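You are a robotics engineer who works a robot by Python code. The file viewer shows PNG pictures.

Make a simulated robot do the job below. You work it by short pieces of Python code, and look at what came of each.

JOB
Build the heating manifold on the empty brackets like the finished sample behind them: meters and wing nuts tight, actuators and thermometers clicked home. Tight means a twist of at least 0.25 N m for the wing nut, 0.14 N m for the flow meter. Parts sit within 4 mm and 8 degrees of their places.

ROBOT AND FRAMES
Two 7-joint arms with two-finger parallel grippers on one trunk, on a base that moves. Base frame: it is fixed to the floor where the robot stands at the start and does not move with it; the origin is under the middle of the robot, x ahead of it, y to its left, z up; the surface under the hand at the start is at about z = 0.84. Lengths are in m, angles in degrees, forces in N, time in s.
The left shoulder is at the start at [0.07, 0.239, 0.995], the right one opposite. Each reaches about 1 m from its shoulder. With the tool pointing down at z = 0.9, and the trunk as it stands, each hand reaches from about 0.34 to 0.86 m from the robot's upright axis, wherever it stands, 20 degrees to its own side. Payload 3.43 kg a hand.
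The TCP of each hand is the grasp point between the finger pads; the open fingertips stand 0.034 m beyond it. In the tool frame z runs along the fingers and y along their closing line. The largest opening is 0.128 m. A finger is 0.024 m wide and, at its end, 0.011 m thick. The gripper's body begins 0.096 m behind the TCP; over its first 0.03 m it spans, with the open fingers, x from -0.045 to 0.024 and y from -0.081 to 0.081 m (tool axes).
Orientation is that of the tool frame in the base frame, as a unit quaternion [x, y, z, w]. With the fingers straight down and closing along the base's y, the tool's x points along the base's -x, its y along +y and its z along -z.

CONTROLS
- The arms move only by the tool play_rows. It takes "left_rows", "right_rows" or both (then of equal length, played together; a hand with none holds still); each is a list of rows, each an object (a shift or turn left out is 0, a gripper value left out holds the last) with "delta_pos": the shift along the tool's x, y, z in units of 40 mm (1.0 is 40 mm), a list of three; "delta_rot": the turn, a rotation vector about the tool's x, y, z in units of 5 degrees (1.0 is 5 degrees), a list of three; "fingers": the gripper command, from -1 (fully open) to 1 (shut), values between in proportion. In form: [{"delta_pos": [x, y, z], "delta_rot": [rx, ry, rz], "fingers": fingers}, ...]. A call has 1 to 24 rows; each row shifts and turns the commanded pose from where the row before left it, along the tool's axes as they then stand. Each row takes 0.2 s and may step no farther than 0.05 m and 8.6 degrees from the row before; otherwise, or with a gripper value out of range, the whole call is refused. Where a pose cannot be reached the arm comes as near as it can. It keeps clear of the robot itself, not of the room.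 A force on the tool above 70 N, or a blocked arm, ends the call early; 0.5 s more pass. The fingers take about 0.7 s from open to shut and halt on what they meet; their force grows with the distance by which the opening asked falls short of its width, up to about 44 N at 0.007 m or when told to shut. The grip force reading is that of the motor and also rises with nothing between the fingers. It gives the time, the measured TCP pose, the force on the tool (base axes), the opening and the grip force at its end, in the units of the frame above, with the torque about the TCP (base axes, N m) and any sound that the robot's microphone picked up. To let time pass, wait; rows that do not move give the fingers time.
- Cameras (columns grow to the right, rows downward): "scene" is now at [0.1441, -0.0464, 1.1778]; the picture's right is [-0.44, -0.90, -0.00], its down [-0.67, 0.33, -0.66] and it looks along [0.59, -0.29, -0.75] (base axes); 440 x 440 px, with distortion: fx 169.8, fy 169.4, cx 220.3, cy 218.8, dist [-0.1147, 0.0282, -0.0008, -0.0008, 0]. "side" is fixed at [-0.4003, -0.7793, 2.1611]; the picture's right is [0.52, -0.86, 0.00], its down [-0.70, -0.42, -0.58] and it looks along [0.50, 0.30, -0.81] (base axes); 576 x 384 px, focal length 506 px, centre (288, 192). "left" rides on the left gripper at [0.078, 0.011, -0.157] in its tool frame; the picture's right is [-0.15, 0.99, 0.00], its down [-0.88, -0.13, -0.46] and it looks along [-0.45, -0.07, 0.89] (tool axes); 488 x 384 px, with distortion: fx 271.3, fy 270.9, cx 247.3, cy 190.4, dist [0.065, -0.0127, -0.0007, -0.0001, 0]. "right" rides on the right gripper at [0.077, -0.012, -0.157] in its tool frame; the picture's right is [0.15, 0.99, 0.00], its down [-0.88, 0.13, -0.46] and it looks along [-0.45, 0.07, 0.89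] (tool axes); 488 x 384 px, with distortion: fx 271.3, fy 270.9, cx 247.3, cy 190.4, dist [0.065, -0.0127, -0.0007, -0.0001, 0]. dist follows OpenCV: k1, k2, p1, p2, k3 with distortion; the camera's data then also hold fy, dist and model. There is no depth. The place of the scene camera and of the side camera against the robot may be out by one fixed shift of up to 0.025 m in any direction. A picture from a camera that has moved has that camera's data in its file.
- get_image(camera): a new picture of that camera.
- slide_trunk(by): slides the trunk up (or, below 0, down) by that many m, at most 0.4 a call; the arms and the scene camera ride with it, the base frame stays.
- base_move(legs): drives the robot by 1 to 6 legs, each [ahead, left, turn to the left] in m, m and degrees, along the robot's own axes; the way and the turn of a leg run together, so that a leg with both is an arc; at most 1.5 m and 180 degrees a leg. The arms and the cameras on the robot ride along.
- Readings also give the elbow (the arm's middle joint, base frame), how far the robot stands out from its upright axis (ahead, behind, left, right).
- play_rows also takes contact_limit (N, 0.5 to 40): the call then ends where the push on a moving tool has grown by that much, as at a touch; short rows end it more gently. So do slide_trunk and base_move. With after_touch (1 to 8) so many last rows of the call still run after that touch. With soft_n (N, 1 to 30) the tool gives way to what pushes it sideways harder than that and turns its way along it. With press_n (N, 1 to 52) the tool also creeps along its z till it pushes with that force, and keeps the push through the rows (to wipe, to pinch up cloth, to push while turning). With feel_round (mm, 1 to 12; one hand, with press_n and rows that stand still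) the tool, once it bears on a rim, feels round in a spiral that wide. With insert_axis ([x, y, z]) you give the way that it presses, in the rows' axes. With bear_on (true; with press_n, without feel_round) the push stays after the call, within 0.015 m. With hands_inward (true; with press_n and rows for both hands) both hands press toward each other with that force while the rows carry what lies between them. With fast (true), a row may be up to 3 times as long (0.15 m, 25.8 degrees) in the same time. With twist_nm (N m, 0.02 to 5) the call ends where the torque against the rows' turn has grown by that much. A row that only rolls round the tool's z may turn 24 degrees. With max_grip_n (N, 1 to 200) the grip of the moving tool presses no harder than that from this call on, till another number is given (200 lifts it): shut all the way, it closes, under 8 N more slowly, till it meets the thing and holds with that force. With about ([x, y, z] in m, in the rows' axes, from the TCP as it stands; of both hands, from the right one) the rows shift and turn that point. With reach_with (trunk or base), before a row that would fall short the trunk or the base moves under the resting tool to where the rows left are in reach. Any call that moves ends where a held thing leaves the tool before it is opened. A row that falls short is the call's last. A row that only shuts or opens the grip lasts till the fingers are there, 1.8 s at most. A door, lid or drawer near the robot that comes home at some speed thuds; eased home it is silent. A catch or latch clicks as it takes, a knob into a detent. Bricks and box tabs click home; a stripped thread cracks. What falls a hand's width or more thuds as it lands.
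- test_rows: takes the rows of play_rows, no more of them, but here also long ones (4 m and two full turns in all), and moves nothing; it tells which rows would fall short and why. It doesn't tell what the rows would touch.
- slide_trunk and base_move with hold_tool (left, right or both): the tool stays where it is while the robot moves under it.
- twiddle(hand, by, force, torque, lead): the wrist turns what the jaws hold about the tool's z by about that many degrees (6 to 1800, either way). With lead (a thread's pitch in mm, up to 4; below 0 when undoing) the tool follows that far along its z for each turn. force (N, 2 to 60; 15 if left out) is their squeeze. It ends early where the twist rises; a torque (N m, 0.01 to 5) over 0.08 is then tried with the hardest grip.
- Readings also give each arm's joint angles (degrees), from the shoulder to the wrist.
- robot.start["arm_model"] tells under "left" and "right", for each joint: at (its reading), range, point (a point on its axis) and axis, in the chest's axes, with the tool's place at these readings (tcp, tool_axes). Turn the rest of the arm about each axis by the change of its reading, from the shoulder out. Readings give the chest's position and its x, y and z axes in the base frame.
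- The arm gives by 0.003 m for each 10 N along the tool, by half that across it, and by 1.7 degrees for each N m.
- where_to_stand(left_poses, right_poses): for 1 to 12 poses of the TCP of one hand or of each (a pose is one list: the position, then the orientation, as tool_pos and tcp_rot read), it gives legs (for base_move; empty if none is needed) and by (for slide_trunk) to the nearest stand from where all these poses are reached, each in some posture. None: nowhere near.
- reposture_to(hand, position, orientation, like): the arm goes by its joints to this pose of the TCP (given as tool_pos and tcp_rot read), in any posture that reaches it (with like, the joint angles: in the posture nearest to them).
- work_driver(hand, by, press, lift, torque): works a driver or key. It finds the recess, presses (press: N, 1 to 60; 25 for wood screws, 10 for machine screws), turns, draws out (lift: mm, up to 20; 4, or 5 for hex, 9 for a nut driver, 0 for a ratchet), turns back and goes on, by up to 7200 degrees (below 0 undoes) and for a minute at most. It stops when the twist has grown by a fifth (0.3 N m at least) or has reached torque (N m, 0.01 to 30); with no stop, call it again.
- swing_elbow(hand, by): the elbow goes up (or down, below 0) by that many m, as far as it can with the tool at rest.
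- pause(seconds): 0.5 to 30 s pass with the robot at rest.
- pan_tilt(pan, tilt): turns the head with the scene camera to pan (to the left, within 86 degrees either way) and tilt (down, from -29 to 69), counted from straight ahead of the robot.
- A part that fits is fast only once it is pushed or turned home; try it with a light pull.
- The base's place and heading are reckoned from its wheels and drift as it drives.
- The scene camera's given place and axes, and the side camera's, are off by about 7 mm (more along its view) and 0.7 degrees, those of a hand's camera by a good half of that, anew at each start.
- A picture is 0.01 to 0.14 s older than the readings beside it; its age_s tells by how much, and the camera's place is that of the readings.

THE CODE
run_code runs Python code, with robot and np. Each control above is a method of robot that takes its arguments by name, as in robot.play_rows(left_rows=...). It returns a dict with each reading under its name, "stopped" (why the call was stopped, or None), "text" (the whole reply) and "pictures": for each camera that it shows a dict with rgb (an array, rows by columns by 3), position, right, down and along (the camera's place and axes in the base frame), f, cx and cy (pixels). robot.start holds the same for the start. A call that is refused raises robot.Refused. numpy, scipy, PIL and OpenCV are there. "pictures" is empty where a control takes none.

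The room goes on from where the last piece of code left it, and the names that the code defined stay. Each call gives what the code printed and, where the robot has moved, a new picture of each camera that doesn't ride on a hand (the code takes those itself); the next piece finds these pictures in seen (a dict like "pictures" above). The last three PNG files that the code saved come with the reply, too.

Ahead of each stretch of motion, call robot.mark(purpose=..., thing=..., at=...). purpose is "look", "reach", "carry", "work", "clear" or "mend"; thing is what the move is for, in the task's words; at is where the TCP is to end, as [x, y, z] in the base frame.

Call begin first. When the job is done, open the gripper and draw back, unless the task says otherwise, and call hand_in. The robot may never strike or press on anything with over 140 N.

Request:
begin()

```text
The code runs in /workdir/runs/start0.
clock: 0.0
left_tool_pos: [0.5886, -0.0392, 1.2253]
left_tcp_rot: [0.0, 1.0, -0.001, 0.0]
left_ft_force: [-0.3, 0.4, -0.3]
left_ft_torque: [0.03, -0.02, 0.0]
left_finger_gap: 0.1279
left_gripper_force: 0.1
left_joint angles: [137.5, -6.4, -107.4, 36.4, -43.3, 114.9, -134.0]
left_elbow: [0.3611, 0.1611, 1.3002]
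right_tool_pos: [0.4175, -0.4356, 1.1492]
right_tcp_rot: [0.0, 1.0, 0.001, 0.001]
right_ft_force: [0.6, -0.1, 0.4]
right_ft_torque: [0.01, 0.0, 0.0]
right_finger_gap: 0.1281
right_gripper_force: 0.1
right_joint angles: [162.6, 58.5, -124.5, 97.9, 128.4, -115.3, 37.0]
right_elbow: [0.1616, -0.5905, 1.2243]
trunk travel left (down, up): [-0.475, 0.465]
robot x, y, heading: [-0.0002, -0.0025, -0.3]
stands out: [0.646, 0.299, 0.304, 0.677]
chest position: [0.0027, -0.0015, 0.9952]
chest axes: [[1.0, 0.0, -0.0032], [0.0, 1.0, 0.0021], [0.0032, -0.0021, 1.0]]
head pan, tilt: [-26.0, 48.4]
at 0 s; pictures: scene, side
```

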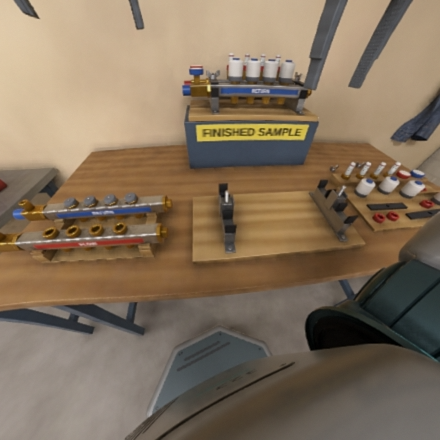

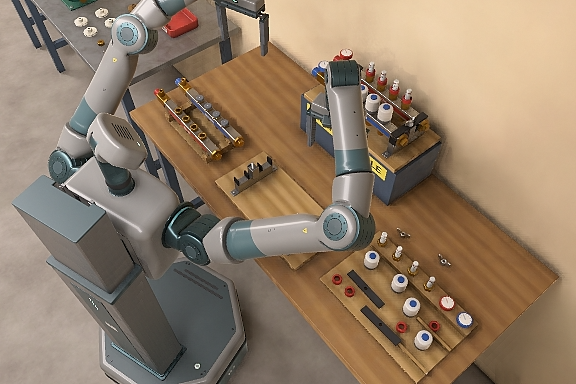

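```python
import cv2, json, os
from PIL import Image
print(robot.start.keys())
print({k:v for k,v in robot.start.items() if k not in ('pictures','text')})
P={}
for c in ['scene','side','left','right']:
    r=robot.get_image(camera=c)
    P[c]=r['pictures'][c]
    print(c,{k:v for k,v in P[c].items() if k!='rgb'})
def save(name,rgb,box=None,s=1):
    im=rgb if box is None else rgb[box[1]:box[3],box[0]:box[2]]
    im=cv2.resize(im,None,fx=s,fy=s,interpolation=cv2.INTER_CUBIC)
    Image.fromarray(im).save(name)
save('a.png',P['left']['rgb'],s=2)
save('b.png',P['right']['rgb'],s=2)
save('c.png',P['side']['rgb'],s=2.5)
print([m for m in dir(robot) if not m.startswith('_')])
```

```text
dict_keys(['stopped', 'text', 'clock', 'left_tool_pos', 'left_tcp_rot', 'left_ft_force', 'left_ft_torque', 'left_finger_gap', 'left_gripper_force', 'left_joint angles', 'left_elbow', 'right_tool_pos', 'right_tcp_rot', 'right_ft_force', 'right_ft_torque', 'right_finger_gap', 'right_gripper_force', 'right_joint angles', 'right_elbow', 'trunk travel left (down, up)', 'robot x, y, heading', 'stands out', 'chest position', 'chest axes', 'head pan, tilt', 'pictures', 'arm_model'])
{'stopped': None, 'clock': 0.0, 'left_tool_pos': [0.5886, -0.0392, 1.2253], 'left_tcp_rot': [0.0, 1.0, -0.001, 0.0], 'left_ft_force': [-0.3, 0.4, -0.3], 'left_ft_torque': [0.03, -0.02, 0.0], 'left_finger_gap': 0.1279, 'left_gripper_force': 0.1, 'left_joint angles': [137.5, -6.4, -107.4, 36.4, -43.3, 114.9, -134.0], 'left_elbow': [0.3611, 0.1611, 1.3002], 'right_tool_pos': [0.4175, -0.4356, 1.1492], 'right_tcp_rot': [0.0, 1.0, 0.001, 0.001], 'right_ft_force': [0.6, -0.1, 0.4], 'right_ft_torque': [0.01, 0.0, 0.0], 'right_finger_gap': 0.1281, 'right_gripper_force': 0.1, 'right_joint angles': [162.6, 58.5, -124.5, 97.9, 128.4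, -115.3, 37.0], 'right_elbow': [0.1616, -0.5905, 1.2243], 'trunk travel left (down, up)': [-0.475, 0.465], 'robot x, y, heading': [-0.0002, -0.0025, -0.3], 'stands out': [0.646, 0.299, 0.304, 0.677], 'chest position': [0.0027, -0.0015, 0.9952], 'chest axes': [[1.0, 0.0, -0.0032], [0.0, 1.0, 0.0021], [0.0032, -0.0021, 1.0]], 'head pan, tilt': [-26.0, 48.4], 'arm_model': {'left': {'at': [137.46, -6.37, -107.36, 36.36, -43.34, 114.9, -133.97], 'range': [[-66.0, 170.0], [-23.0, 147.0], [-147.0, 147.0], [2.0, 144.0], [-164.0, 164.0], [-115.0, 115.0], [-172.0, 172.0]], 'point': [[0.0668, 0.1653, 0.0002], [0.0668, 0.2415, 0.0001], [0.1528, 0.2274, 0.0945], [0.3585, 0.1636, 0.3057], [0.4351, 0.1163, 0.3733], [0.5788, -0.0327, 0.471], [0.5791, -0.0329, 0.416]], 'axis': [[0.0, -1.0, 0.0021], [-0.739, 0.0014, 0.6737], [-0.6696, 0.1095, -0.7346], [0.7276, 0.2953, -0.6192], [-0.6276, 0.6509, -0.4271], [0.7192, 0.6948, 0.0019], [-0.006, 0.0035, 1.0]], 'slides': [False, False, False, False, False, False, False], 'tcp': [0.5802, -0.0335, 0.235], 'tool_axes': [[-1.0, -0.0008, -0.006], [-0.0007, 1.0, -0.0035], [0.006, -0.0035, -1.0]]}, 'right': {'at': [162.61, 58.47, -124.46, 97.92, 128.4, -115.27, 36.99], 'range': [[-66.0, 170.0], [-23.0, 147.0], [-147.0, 147.0], [2.0, 144.0], [-164.0, 164.0], [-115.0, 115.0], [-172.0, 172.0]], 'point': [[0.0668, -0.1612, 0.0009], [0.0668, -0.2374, 0.0011], [0.0866, -0.3468, 0.0655], [0.1575, -0.588, 0.2322], [0.2434, -0.5548, 0.2969], [0.4082, -0.43, 0.3952], [0.4085, -0.4302, 0.3402]], 'axis': [[0.0, -1.0, 0.0021], [0.9552, -0.0006, -0.2958], [0.1547, -0.8513, 0.5013], [-0.6449, 0.2974, 0.704], [0.72, 0.5454, 0.4292], [0.6015, -0.7988, 0.0062], [0.0057, -0.0034, -1.0]], 'slides': [False, False, False, False, False, False, False], 'tcp': [0.4095, -0.4308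, 0.1592], 'tool_axes': [[-1.0, 0.0002, -0.0057], [0.0002, 1.0, -0.0034], [0.0057, -0.0034, -1.0]]}}}
scene {'position': array([ 0.1441, -0.0464,  1.1778]), 'right': array([-4.384e-01, -8.988e-01, -4.000e-04]), 'down': array([-0.6743,  0.3292, -0.661 ]), 'along': array([ 0.5942, -0.2895, -0.7504]), 'f': 169.8, 'cx': 220.3, 'cy': 218.8, 'fy': 169.4, 'dist': array([-0.1147,  0.0282, -0.0008, -0.0008,  0.    ]), 'model': 'radial', 'age_s': 0.08}
side {'position': array([-0.4003, -0.7793,  2.1611]), 'right': array([ 0.5154, -0.8569,  0.    ]), 'down': array([-0.698 , -0.4198, -0.5801]), 'along': array([ 0.4971,  0.299 , -0.8145]), 'f': 505.7, 'cx': 288.0, 'cy': 192.0, 'age_s': 0.074}
left {'position': array([ 0.5111, -0.0279,  1.3824]), 'right': array([ 1.464e-01,  9.892e-01, -2.000e-04]), 'down': array([ 0.8805, -0.1301,  0.4559]), 'along': array([ 0.4509, -0.0668, -0.8901]), 'f': 271.3, 'cx': 247.3, 'cy': 190.4, 'fy': 270.9, 'dist': array([ 0.065 , -0.0127, -0.0007, -0.0001,  0.    ]), 'model': 'radial', 'age_s': 0.09}
right {'position': array([ 0.3397, -0.4479,  1.3051]), 'right': array([-0.1451,  0.9895,  0.0018]), 'down': array([0.881 , 0.1283, 0.4553]), 'along': array([ 0.4503,  0.0677, -0.8903]), 'f': 271.3, 'cx': 247.3, 'cy': 190.4, 'fy': 270.9, 'dist': array([ 0.065 , -0.0127, -0.0007, -0.0001,  0.    ]), 'model': 'radial', 'age_s': 0.065}
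['Refused', 'start']
at 0 s; pictures: a.png, b.png, c.png
```

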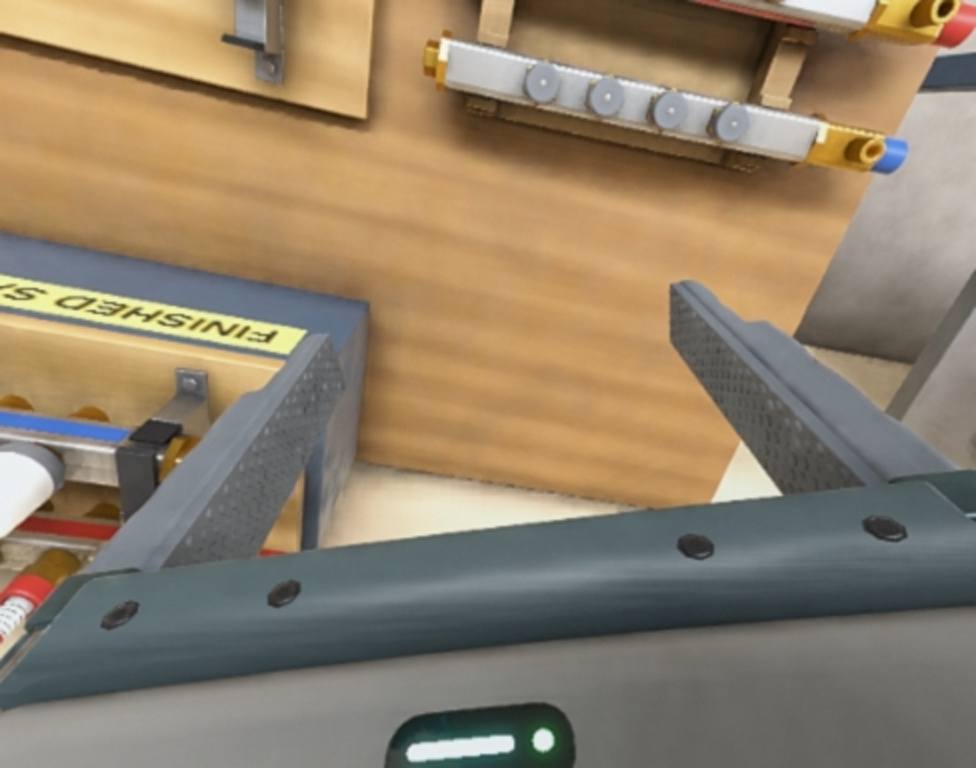

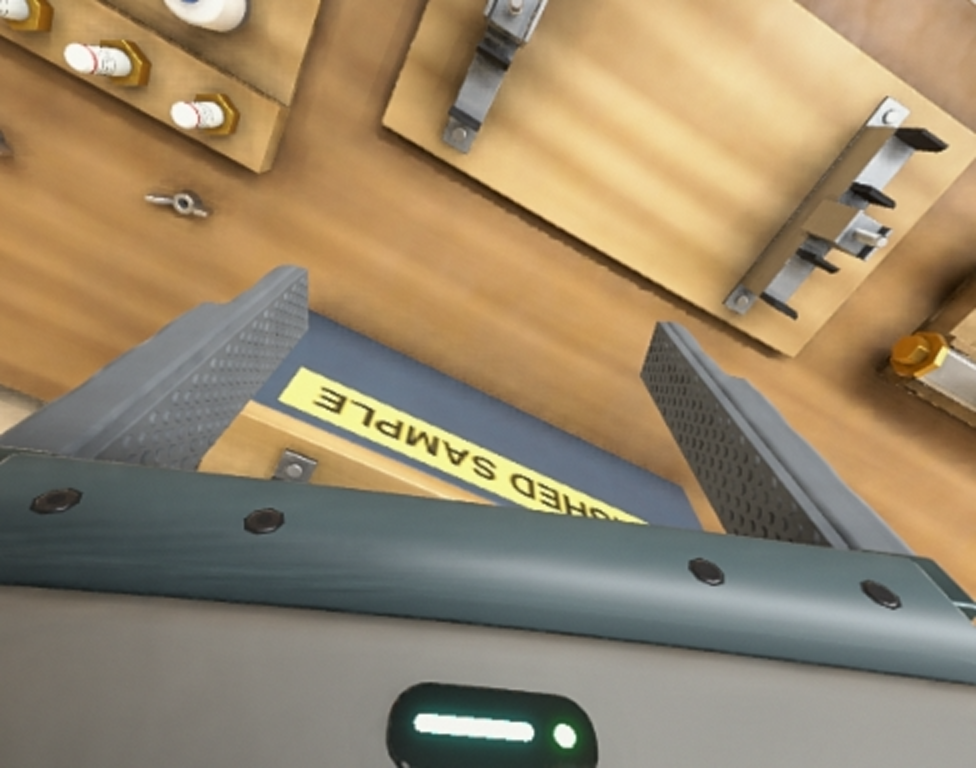

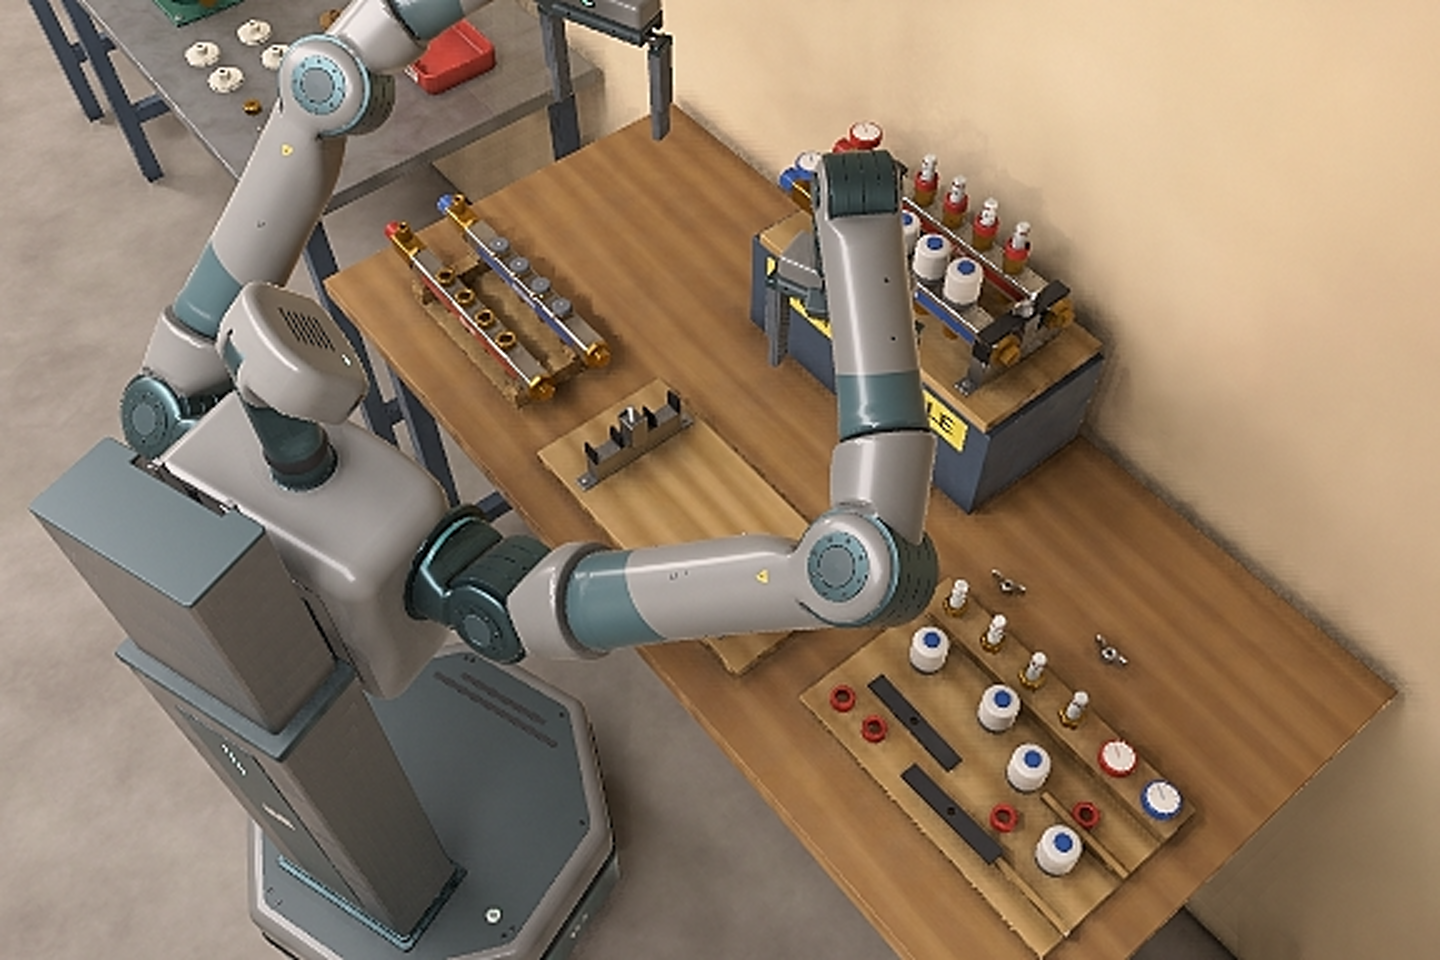

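```python
save('a.png',P['scene']['rgb'],box=(170,35,330,175),s=7)
save('b.png',P['side']['rgb'],box=(295,35,450,190),s=7)
save('c.png',P['side']['rgb'],box=(310,215,490,384),s=6)
```

```text
at 0 s; pictures: a.png, b.png, c.png
```

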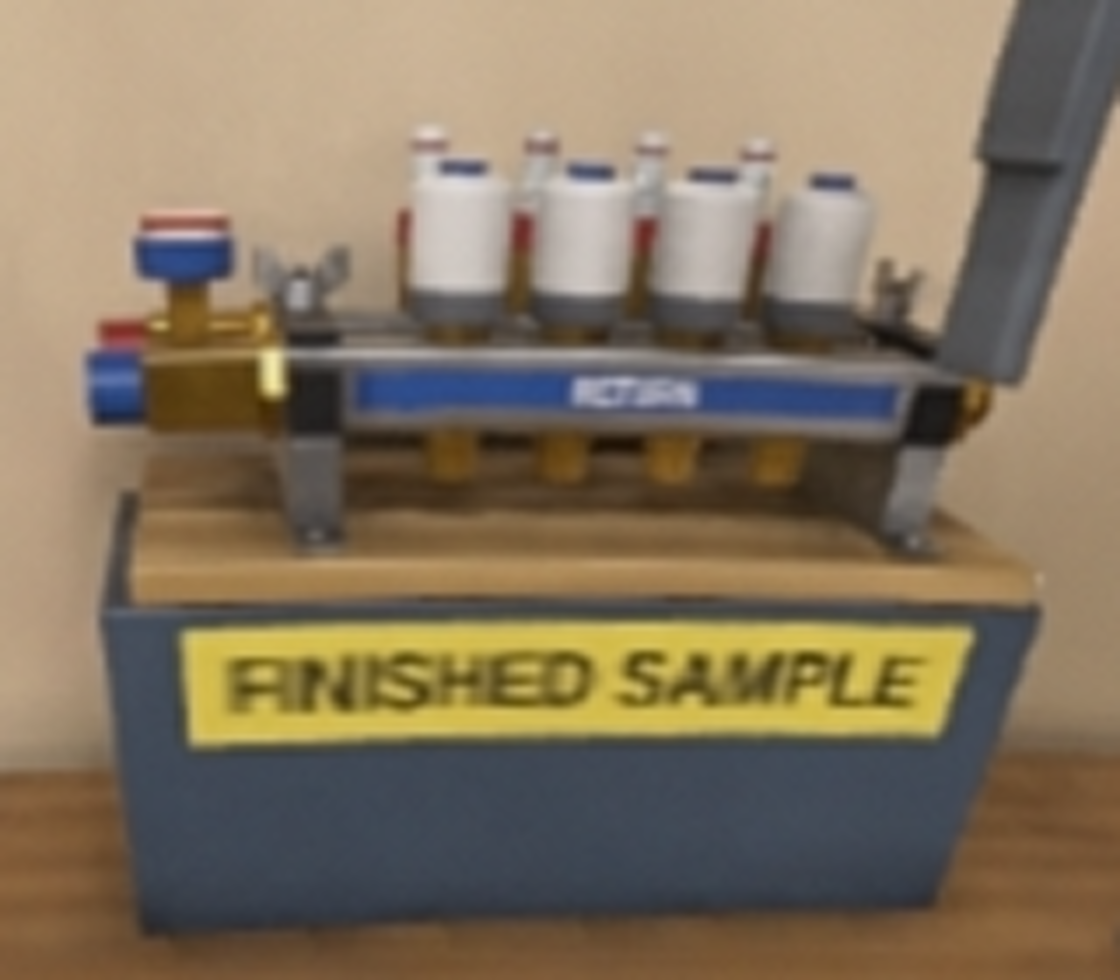

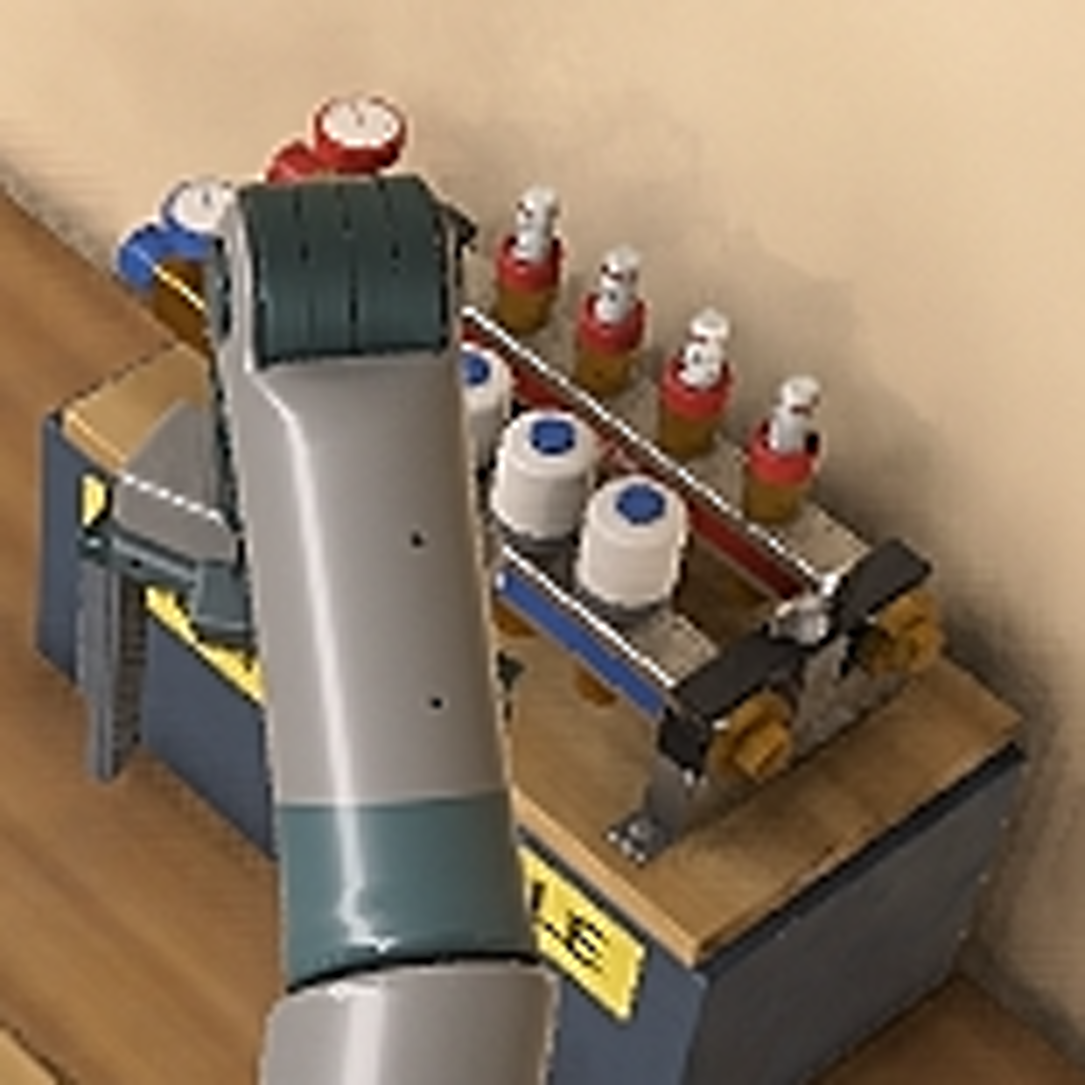

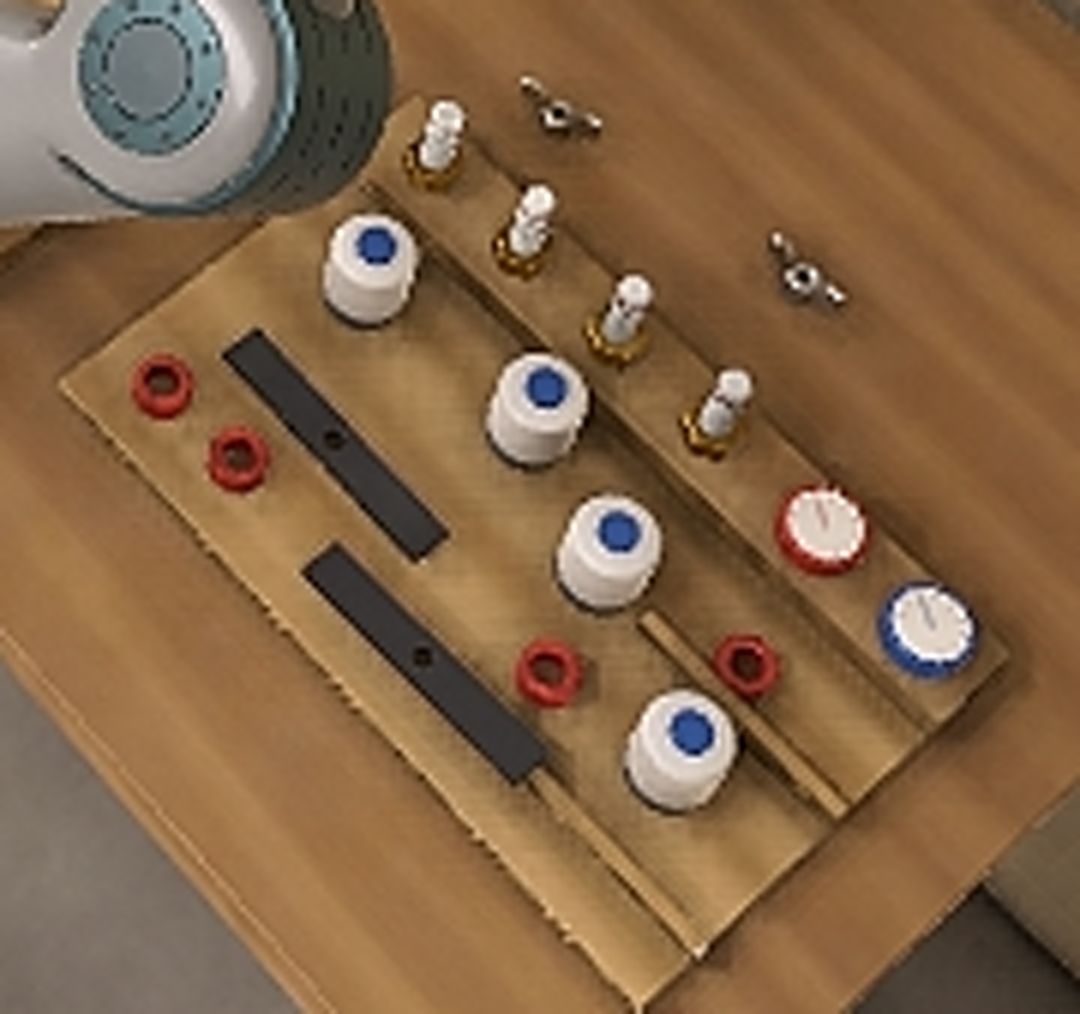

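```python
from scipy.spatial.transform import Rotation as Rot
from scipy.optimize import least_squares
def Kd(p):
    K=np.array([[p['f'],0,p['cx']],[0,p.get('fy',p['f']),p['cy']],[0,0,1.]])
    d=np.array(p.get('dist',np.zeros(5)),float)
    return K,d
def camR(p):
    M=np.array([p['right'],p['down'],p['along']],float)
    u,s,vt=np.linalg.svd(M); return u@vt
def proj(p,X):
    X=np.atleast_2d(np.array(X,float)); K,d=Kd(p)
    c=(X-p['position'])@camR(p).T
    x=c[:,0]/c[:,2]; y=c[:,1]/c[:,2]; r2=x*x+y*y
    k=1+d[0]*r2+d[1]*r2**2+d[4]*r2**3
    xd=x*k+2*d[2]*x*y+d[3]*(r2+2*x*x); yd=y*k+d[2]*(r2+2*y*y)+2*d[3]*x*y
    return np.stack([K[0,0]*xd+K[0,2],K[1,1]*yd+K[1,2]],1)
def ray(p,uv):
    K,d=Kd(p)
    n=cv2.undistortPointsIter(np.array([[uv]],float),K,d,None,None,(cv2.TERM_CRITERIA_COUNT|cv2.TERM_CRITERIA_EPS,100,1e-10))[0,0]
    v=camR(p).T@np.array([n[0],n[1],1.]); return v/np.linalg.norm(v)
def onz(p,uv,z):
    v=ray(p,uv); return p['position']+v*(z-p['position'][2])/v[2]
def tri(obs):
    A=np.zeros((3,3));b=np.zeros(3)
    for p,uv in obs:
        v=ray(p,uv);M=np.eye(3)-np.outer(v,v);A+=M;b+=M@p['position']
    X=np.linalg.solve(A,b)
    return X,[np.round(proj(p,X)[0]-uv,1) for p,uv in obs]
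np.set_printoptions(precision=4,suppress=True,linewidth=160)
# board corners
print('board far-left', tri([(P['left'],(367/2,119/2)),(P['right'],(793/2,355/2)),(P['side'],(661/2.5,379/2.5)),(P['scene'],(193,198))]))
print('L bracket far screw', tri([(P['left'],(268/2,66/2)),(P['right'],(741/2,300/2))]))
for uv in [(0,309),(143,298),(395,277)]: print('table edge',onz(P['scene'],uv,0.84))
for uv in [(327/2.5,283/2.5),(675/2.5,103/2.5),(1397/2.5,692/2.5),(897/2.5,959/2.5)]: print('table',onz(P['side'],uv,0.84))
for uv in [(538/2.5,455/2.5),(661/2.5,379/2.5),(735/2.5,668/2.5)]: print('board',onz(P['side'],uv,0.855))
save('a.png',P['scene']['rgb'],box=(0,170,200,280),s=7)
save('b.png',P['scene']['rgb'],box=(180,150,440,280),s=6)
save('c.png',P['side']['rgb'],box=(140,65,300,210),s=7)
```

```text
board far-left (array([ 0.5103, -0.1408,  0.8432]), [array([ 0.5, -0.4]), array([1.9, 1.7]), array([ 0.7, -0.6]), array([1.5, 1.4])])
L bracket far screw (array([ 0.4621, -0.2122,  0.847 ]), [array([-0. ,  0.1]), array([ 0.1, -0.1])])
table edge [0.3878 0.3118 0.84  ]
table edge [0.2925 0.0484 0.84  ]
table edge [ 0.0854 -0.4499  0.84  ]
table [0.4128 0.3715 0.84  ]
table [1.0142 0.157  0.84  ]
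table [ 0.5503 -1.1129  0.84  ]
table [-0.011  -0.7538  0.84  ]
board [ 0.31   -0.0789  0.855 ]
board [ 0.4988 -0.1459  0.855 ]
board [ 0.1789 -0.451   0.855 ]
at 0 s; pictures: a.png, b.png, c.png
```

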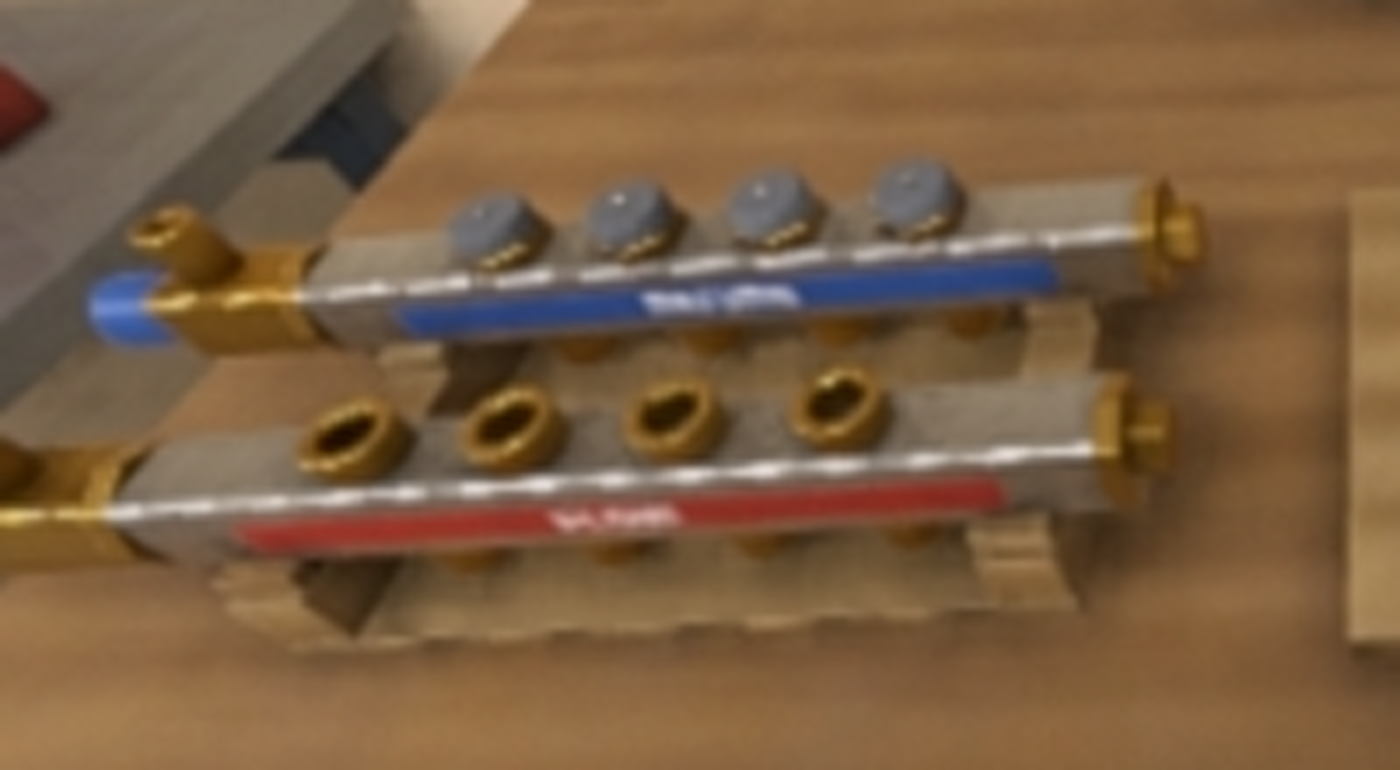

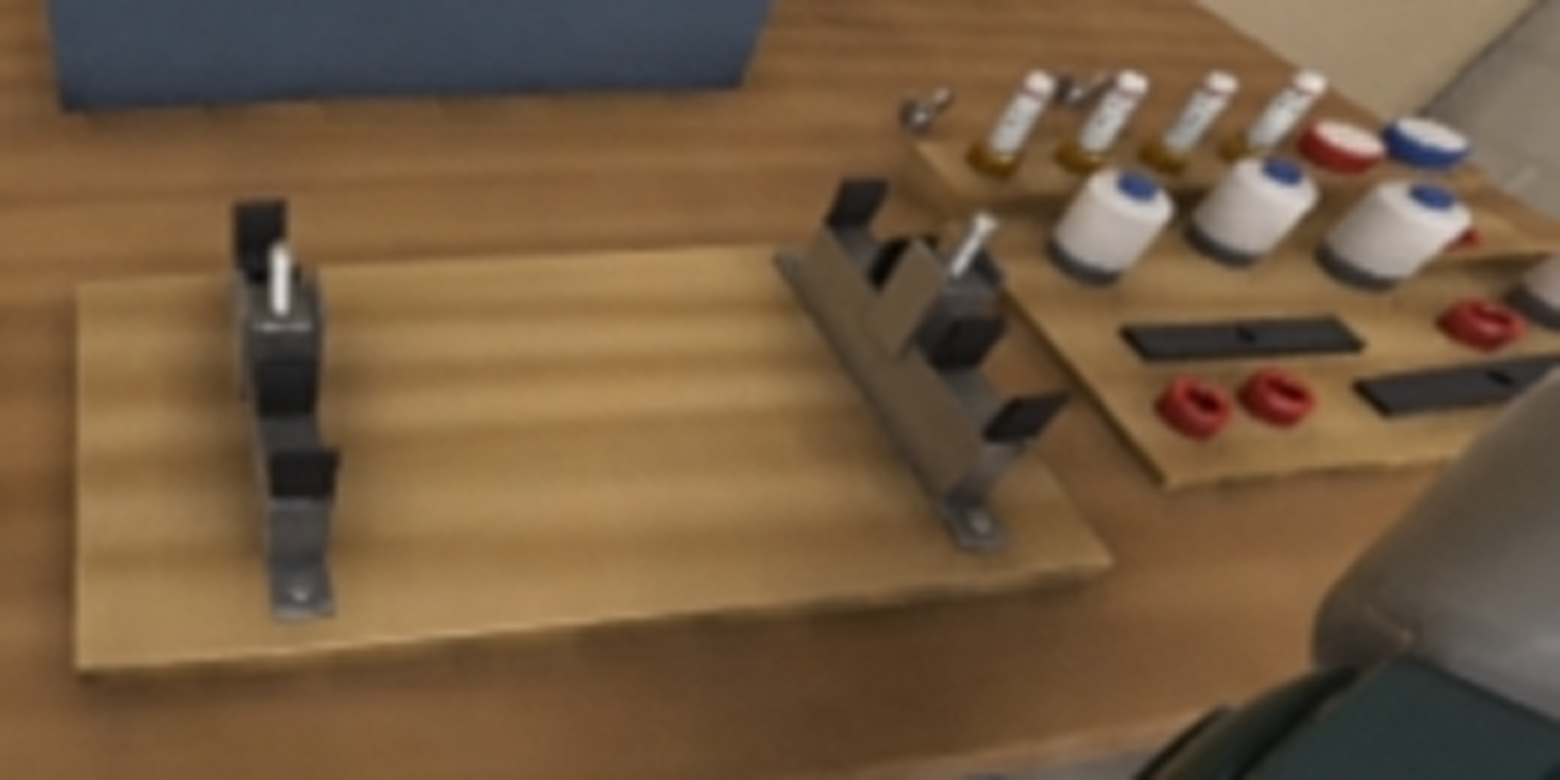

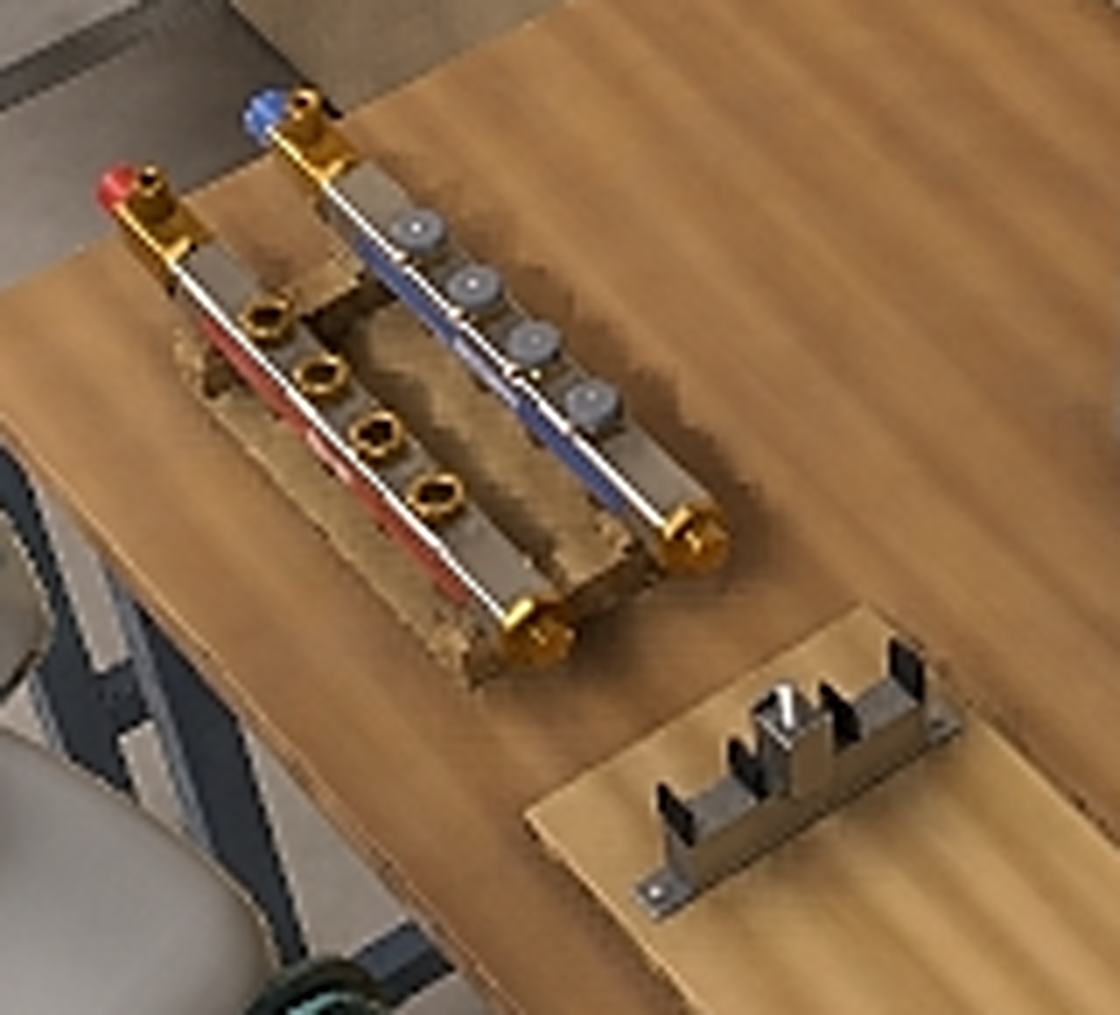

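```python
TH=np.radians(-20.0)
def setTH(deg):
    global TH,EU,EV,RT
    TH=np.radians(deg);EU=np.array([np.cos(TH),np.sin(TH),0]);EV=np.array([-np.sin(TH),np.cos(TH),0]);RT=np.stack([EU,EV,[0,0,1.]],1)
setTH(-20)
def W(u,v,z): return RT@np.array([u,v,z],float)
def T(X): return RT.T@np.array(X,float)
def rect(p,z,u0,u1,v0,v1,res=0.001,grid=0.05,name=None):
    us=np.arange(u1,u0,-res);vs=np.arange(v1,v0,-res)
    V,U=np.meshgrid(vs,us)
    X=U.reshape(-1,1)*EU+V.reshape(-1,1)*EV+np.array([0,0,z])
    uv=proj(p,X).astype(np.float32)
    c=(X-p['position'])@camR(p).T
    bad=(c[:,2]<=0)|(np.hypot(c[:,0],c[:,1])/np.abs(c[:,2])>2.2)
    uv[bad]=-100
    im=cv2.remap(p['rgb'],uv[:,0].reshape(U.shape),uv[:,1].reshape(U.shape),cv2.INTER_CUBIC).copy()
    if grid:
        ov=im.copy()
        for g in np.arange(np.ceil(u0/grid)*grid,u1,grid):
            r=int(round((u1-g)/res));cv2.line(ov,(0,r),(im.shape[1],r),(0,255,255),1)
        for g in np.arange(np.ceil(v0/grid)*grid,v1,grid):
            r=int(round((v1-g)/res));cv2.line(ov,(r,0),(r,im.shape[0]),(0,255,255),1)
        im=cv2.addWeighted(ov,0.3,im,0.7,0)
        for g in np.arange(np.ceil(u0/grid)*grid,u1,grid):
            r=int(round((u1-g)/res));cv2.putText(im,'%.3f'%g,(0,r-2),0,0.4,(0,255,0),1)
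        for g in np.arange(np.ceil(v0/grid)*grid,v1,grid):
            r=int(round((v1-g)/res));cv2.putText(im,'%.3f'%g,(r+2,12),0,0.4,(0,255,0),1)
    if name: Image.fromarray(im).save(name)
    return im
_=rect(P['side'],0.845,0.2,0.95,-0.95,0.6,name='a.png')
_=rect(P['scene'],0.845,0.2,0.95,-0.95,0.6,name='b.png')
_=rect(P['right'],0.845,0.25,0.7,-0.65,0.2,res=0.0006,name='c.png')
```

```text
at 0 s; pictures: a.png, b.png, c.png
```

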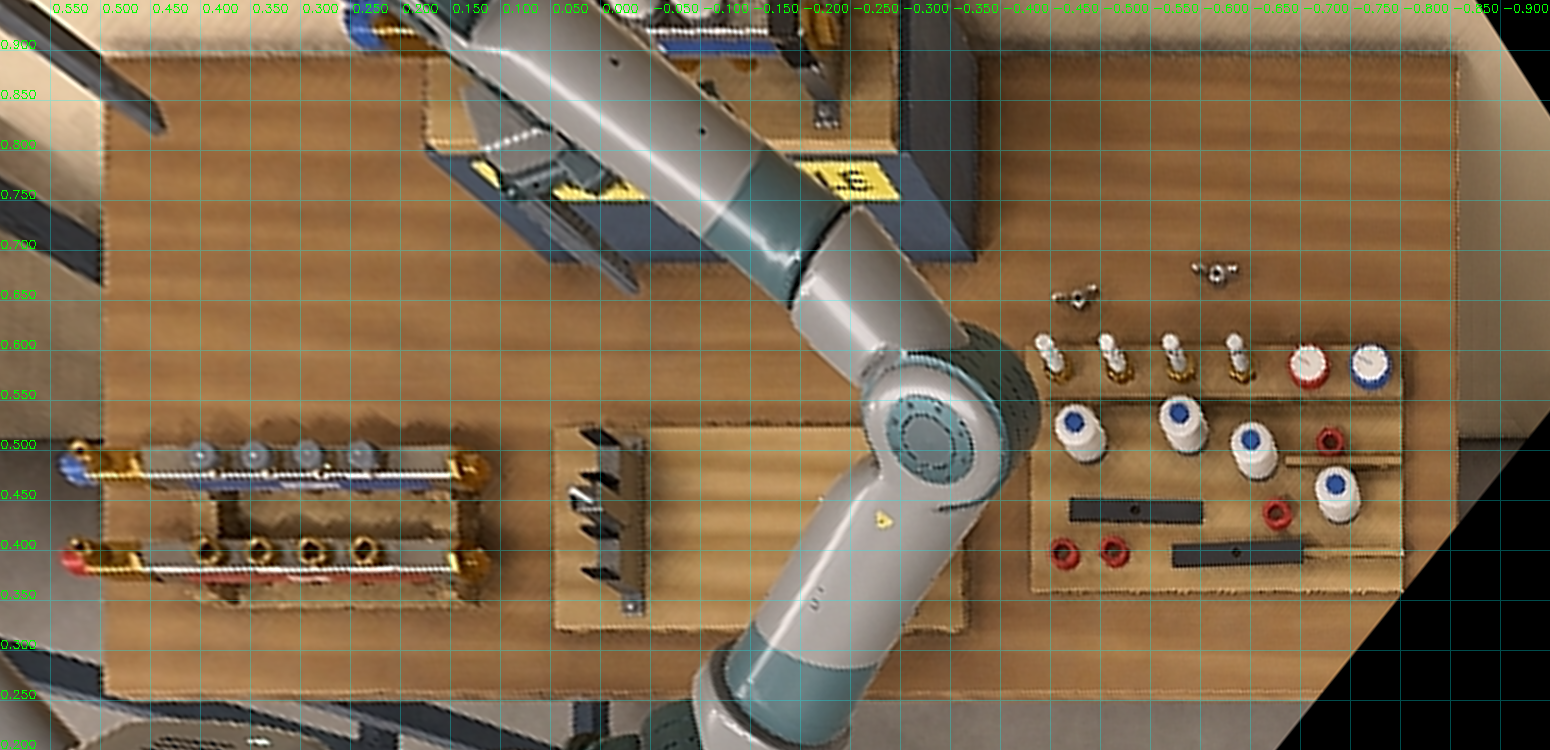

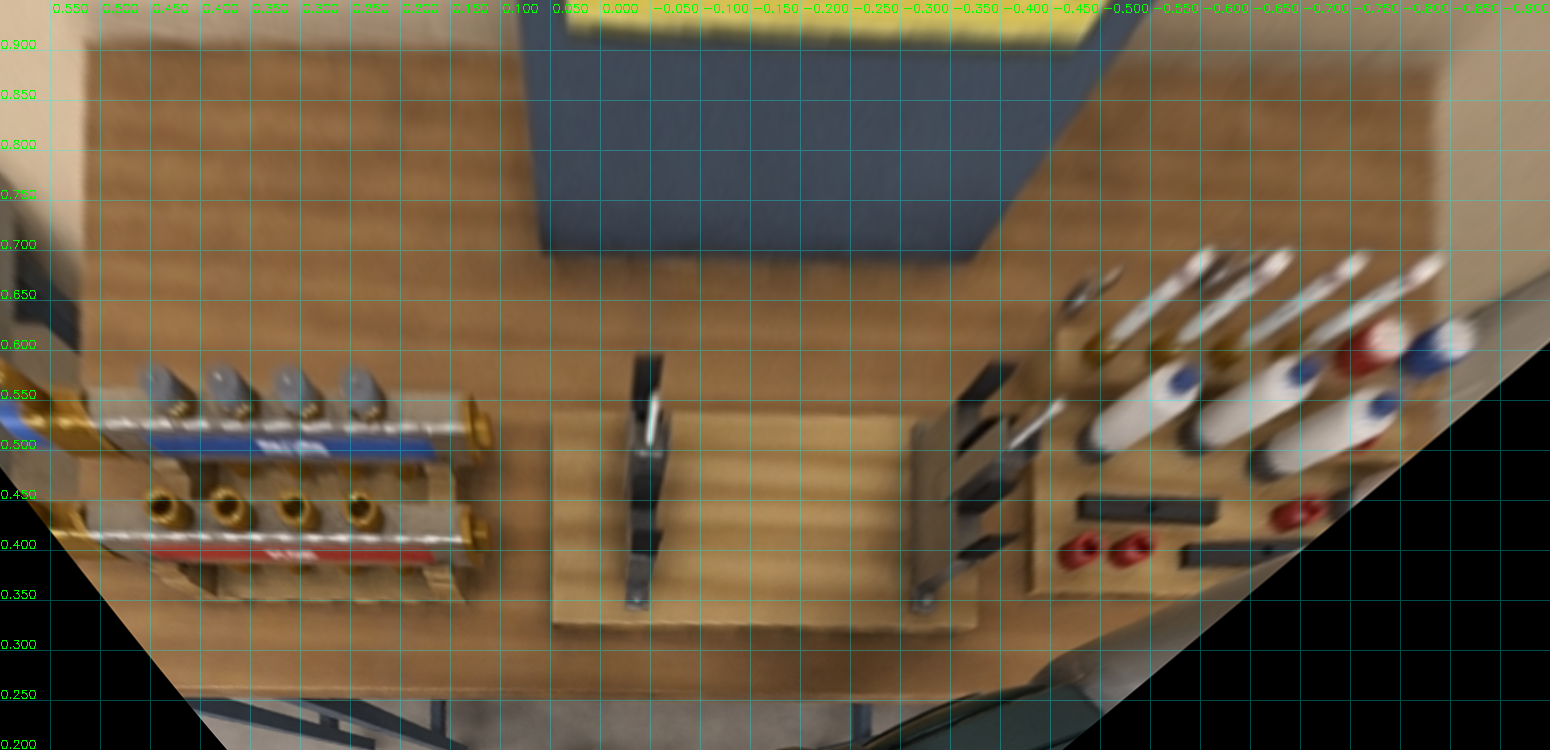

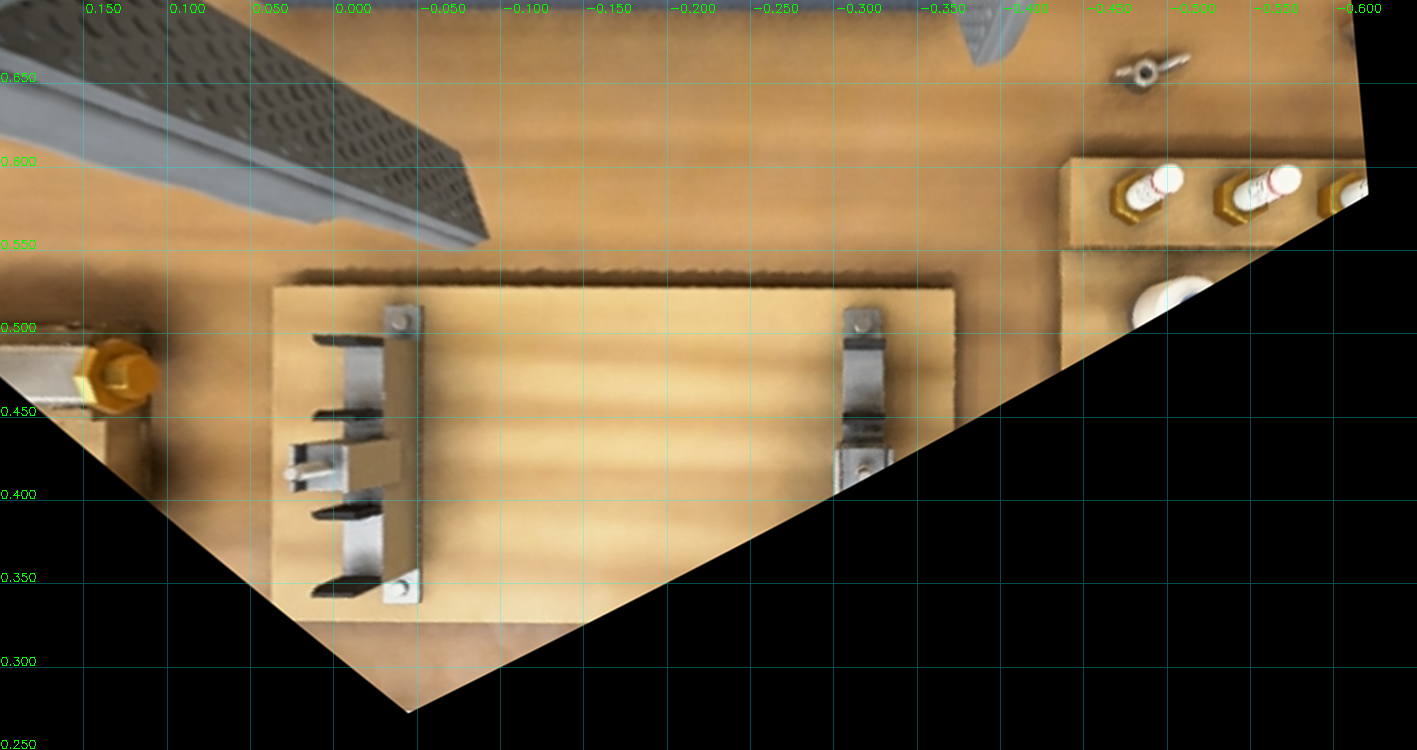

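```python
ST=dict(robot.start)
def pose(r,h): return np.array(r[h+'_tool_pos'],float),Rot.from_quat(r[h+'_tcp_rot']).as_matrix()
def shot(c):
    r=robot.get_image(camera=c);p=dict(r['pictures'][c])
    p['cam']=c
    p['r']={k:v for k,v in r.items() if k not in('pictures',)}
    return p
p=shot('left');print(p['r'])
for h in ['left','right']:
    p=P[h];t,R=pose(robot.start,h)
    print(h,R.T@(p['position']-t),camR(p)@R)
    im=cv2.resize(p['rgb'],None,fx=4,fy=4,interpolation=cv2.INTER_CUBIC)
    for sy in(-1,1):
        pts=[(0.012,sy*0.064,-0.05),(0.012,sy*0.064,0.034),(-0.012,sy*0.064,0.034),(-0.012,sy*0.064,-0.05)]
        uv=proj(p,[t+R@np.array(q) for q in pts]);print(uv)
        cv2.polylines(im,[((uv+0.5)*4-0.5).round().astype(np.int32)],False,(255,0,0),1)
        pts=[(0.012,sy*0.064,0.034),(0.012,sy*0.075,0.034),(0.012,sy*0.075,-0.05)]
        uv=proj(p,[t+R@np.array(q) for q in pts])
        cv2.polylines(im,[((uv+0.5)*4-0.5).round().astype(np.int32)],False,(0,255,0),1)
    Image.fromarray(im[400:1300]).save('a.png' if h=='left' else 'b.png')
```

```text
{'stopped': None, 'text': 'taken', 'taken': ''}
left [ 0.0775  0.011  -0.1571] [[-0.1463  0.9892 -0.0018]
 [-0.8805 -0.1311 -0.4556]
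 [-0.4509 -0.0651  0.8902]]
[[109.6142 230.0226]
 [160.5484 164.2714]
 [169.5135 192.356 ]
 [127.1233 268.3429]]
[[387.6238 194.7013]
 [333.3178 139.758 ]
 [333.299  170.3354]
 [383.5467 238.3418]]
right [ 0.0775 -0.012  -0.1561] [[ 0.1451  0.9894 -0.0001]
 [-0.8819  0.1292 -0.4533]
 [-0.4485  0.0659  0.8913]]
[[107.818  197.0794]
 [161.8807 141.2446]
 [161.8778 171.9032]
 [111.8332 240.944 ]]
[[387.8237 231.9914]
 [335.3246 165.4912]
 [326.3271 193.654 ]
 [370.1006 270.5151]]
at 0 s; pictures: a.png, b.png
```

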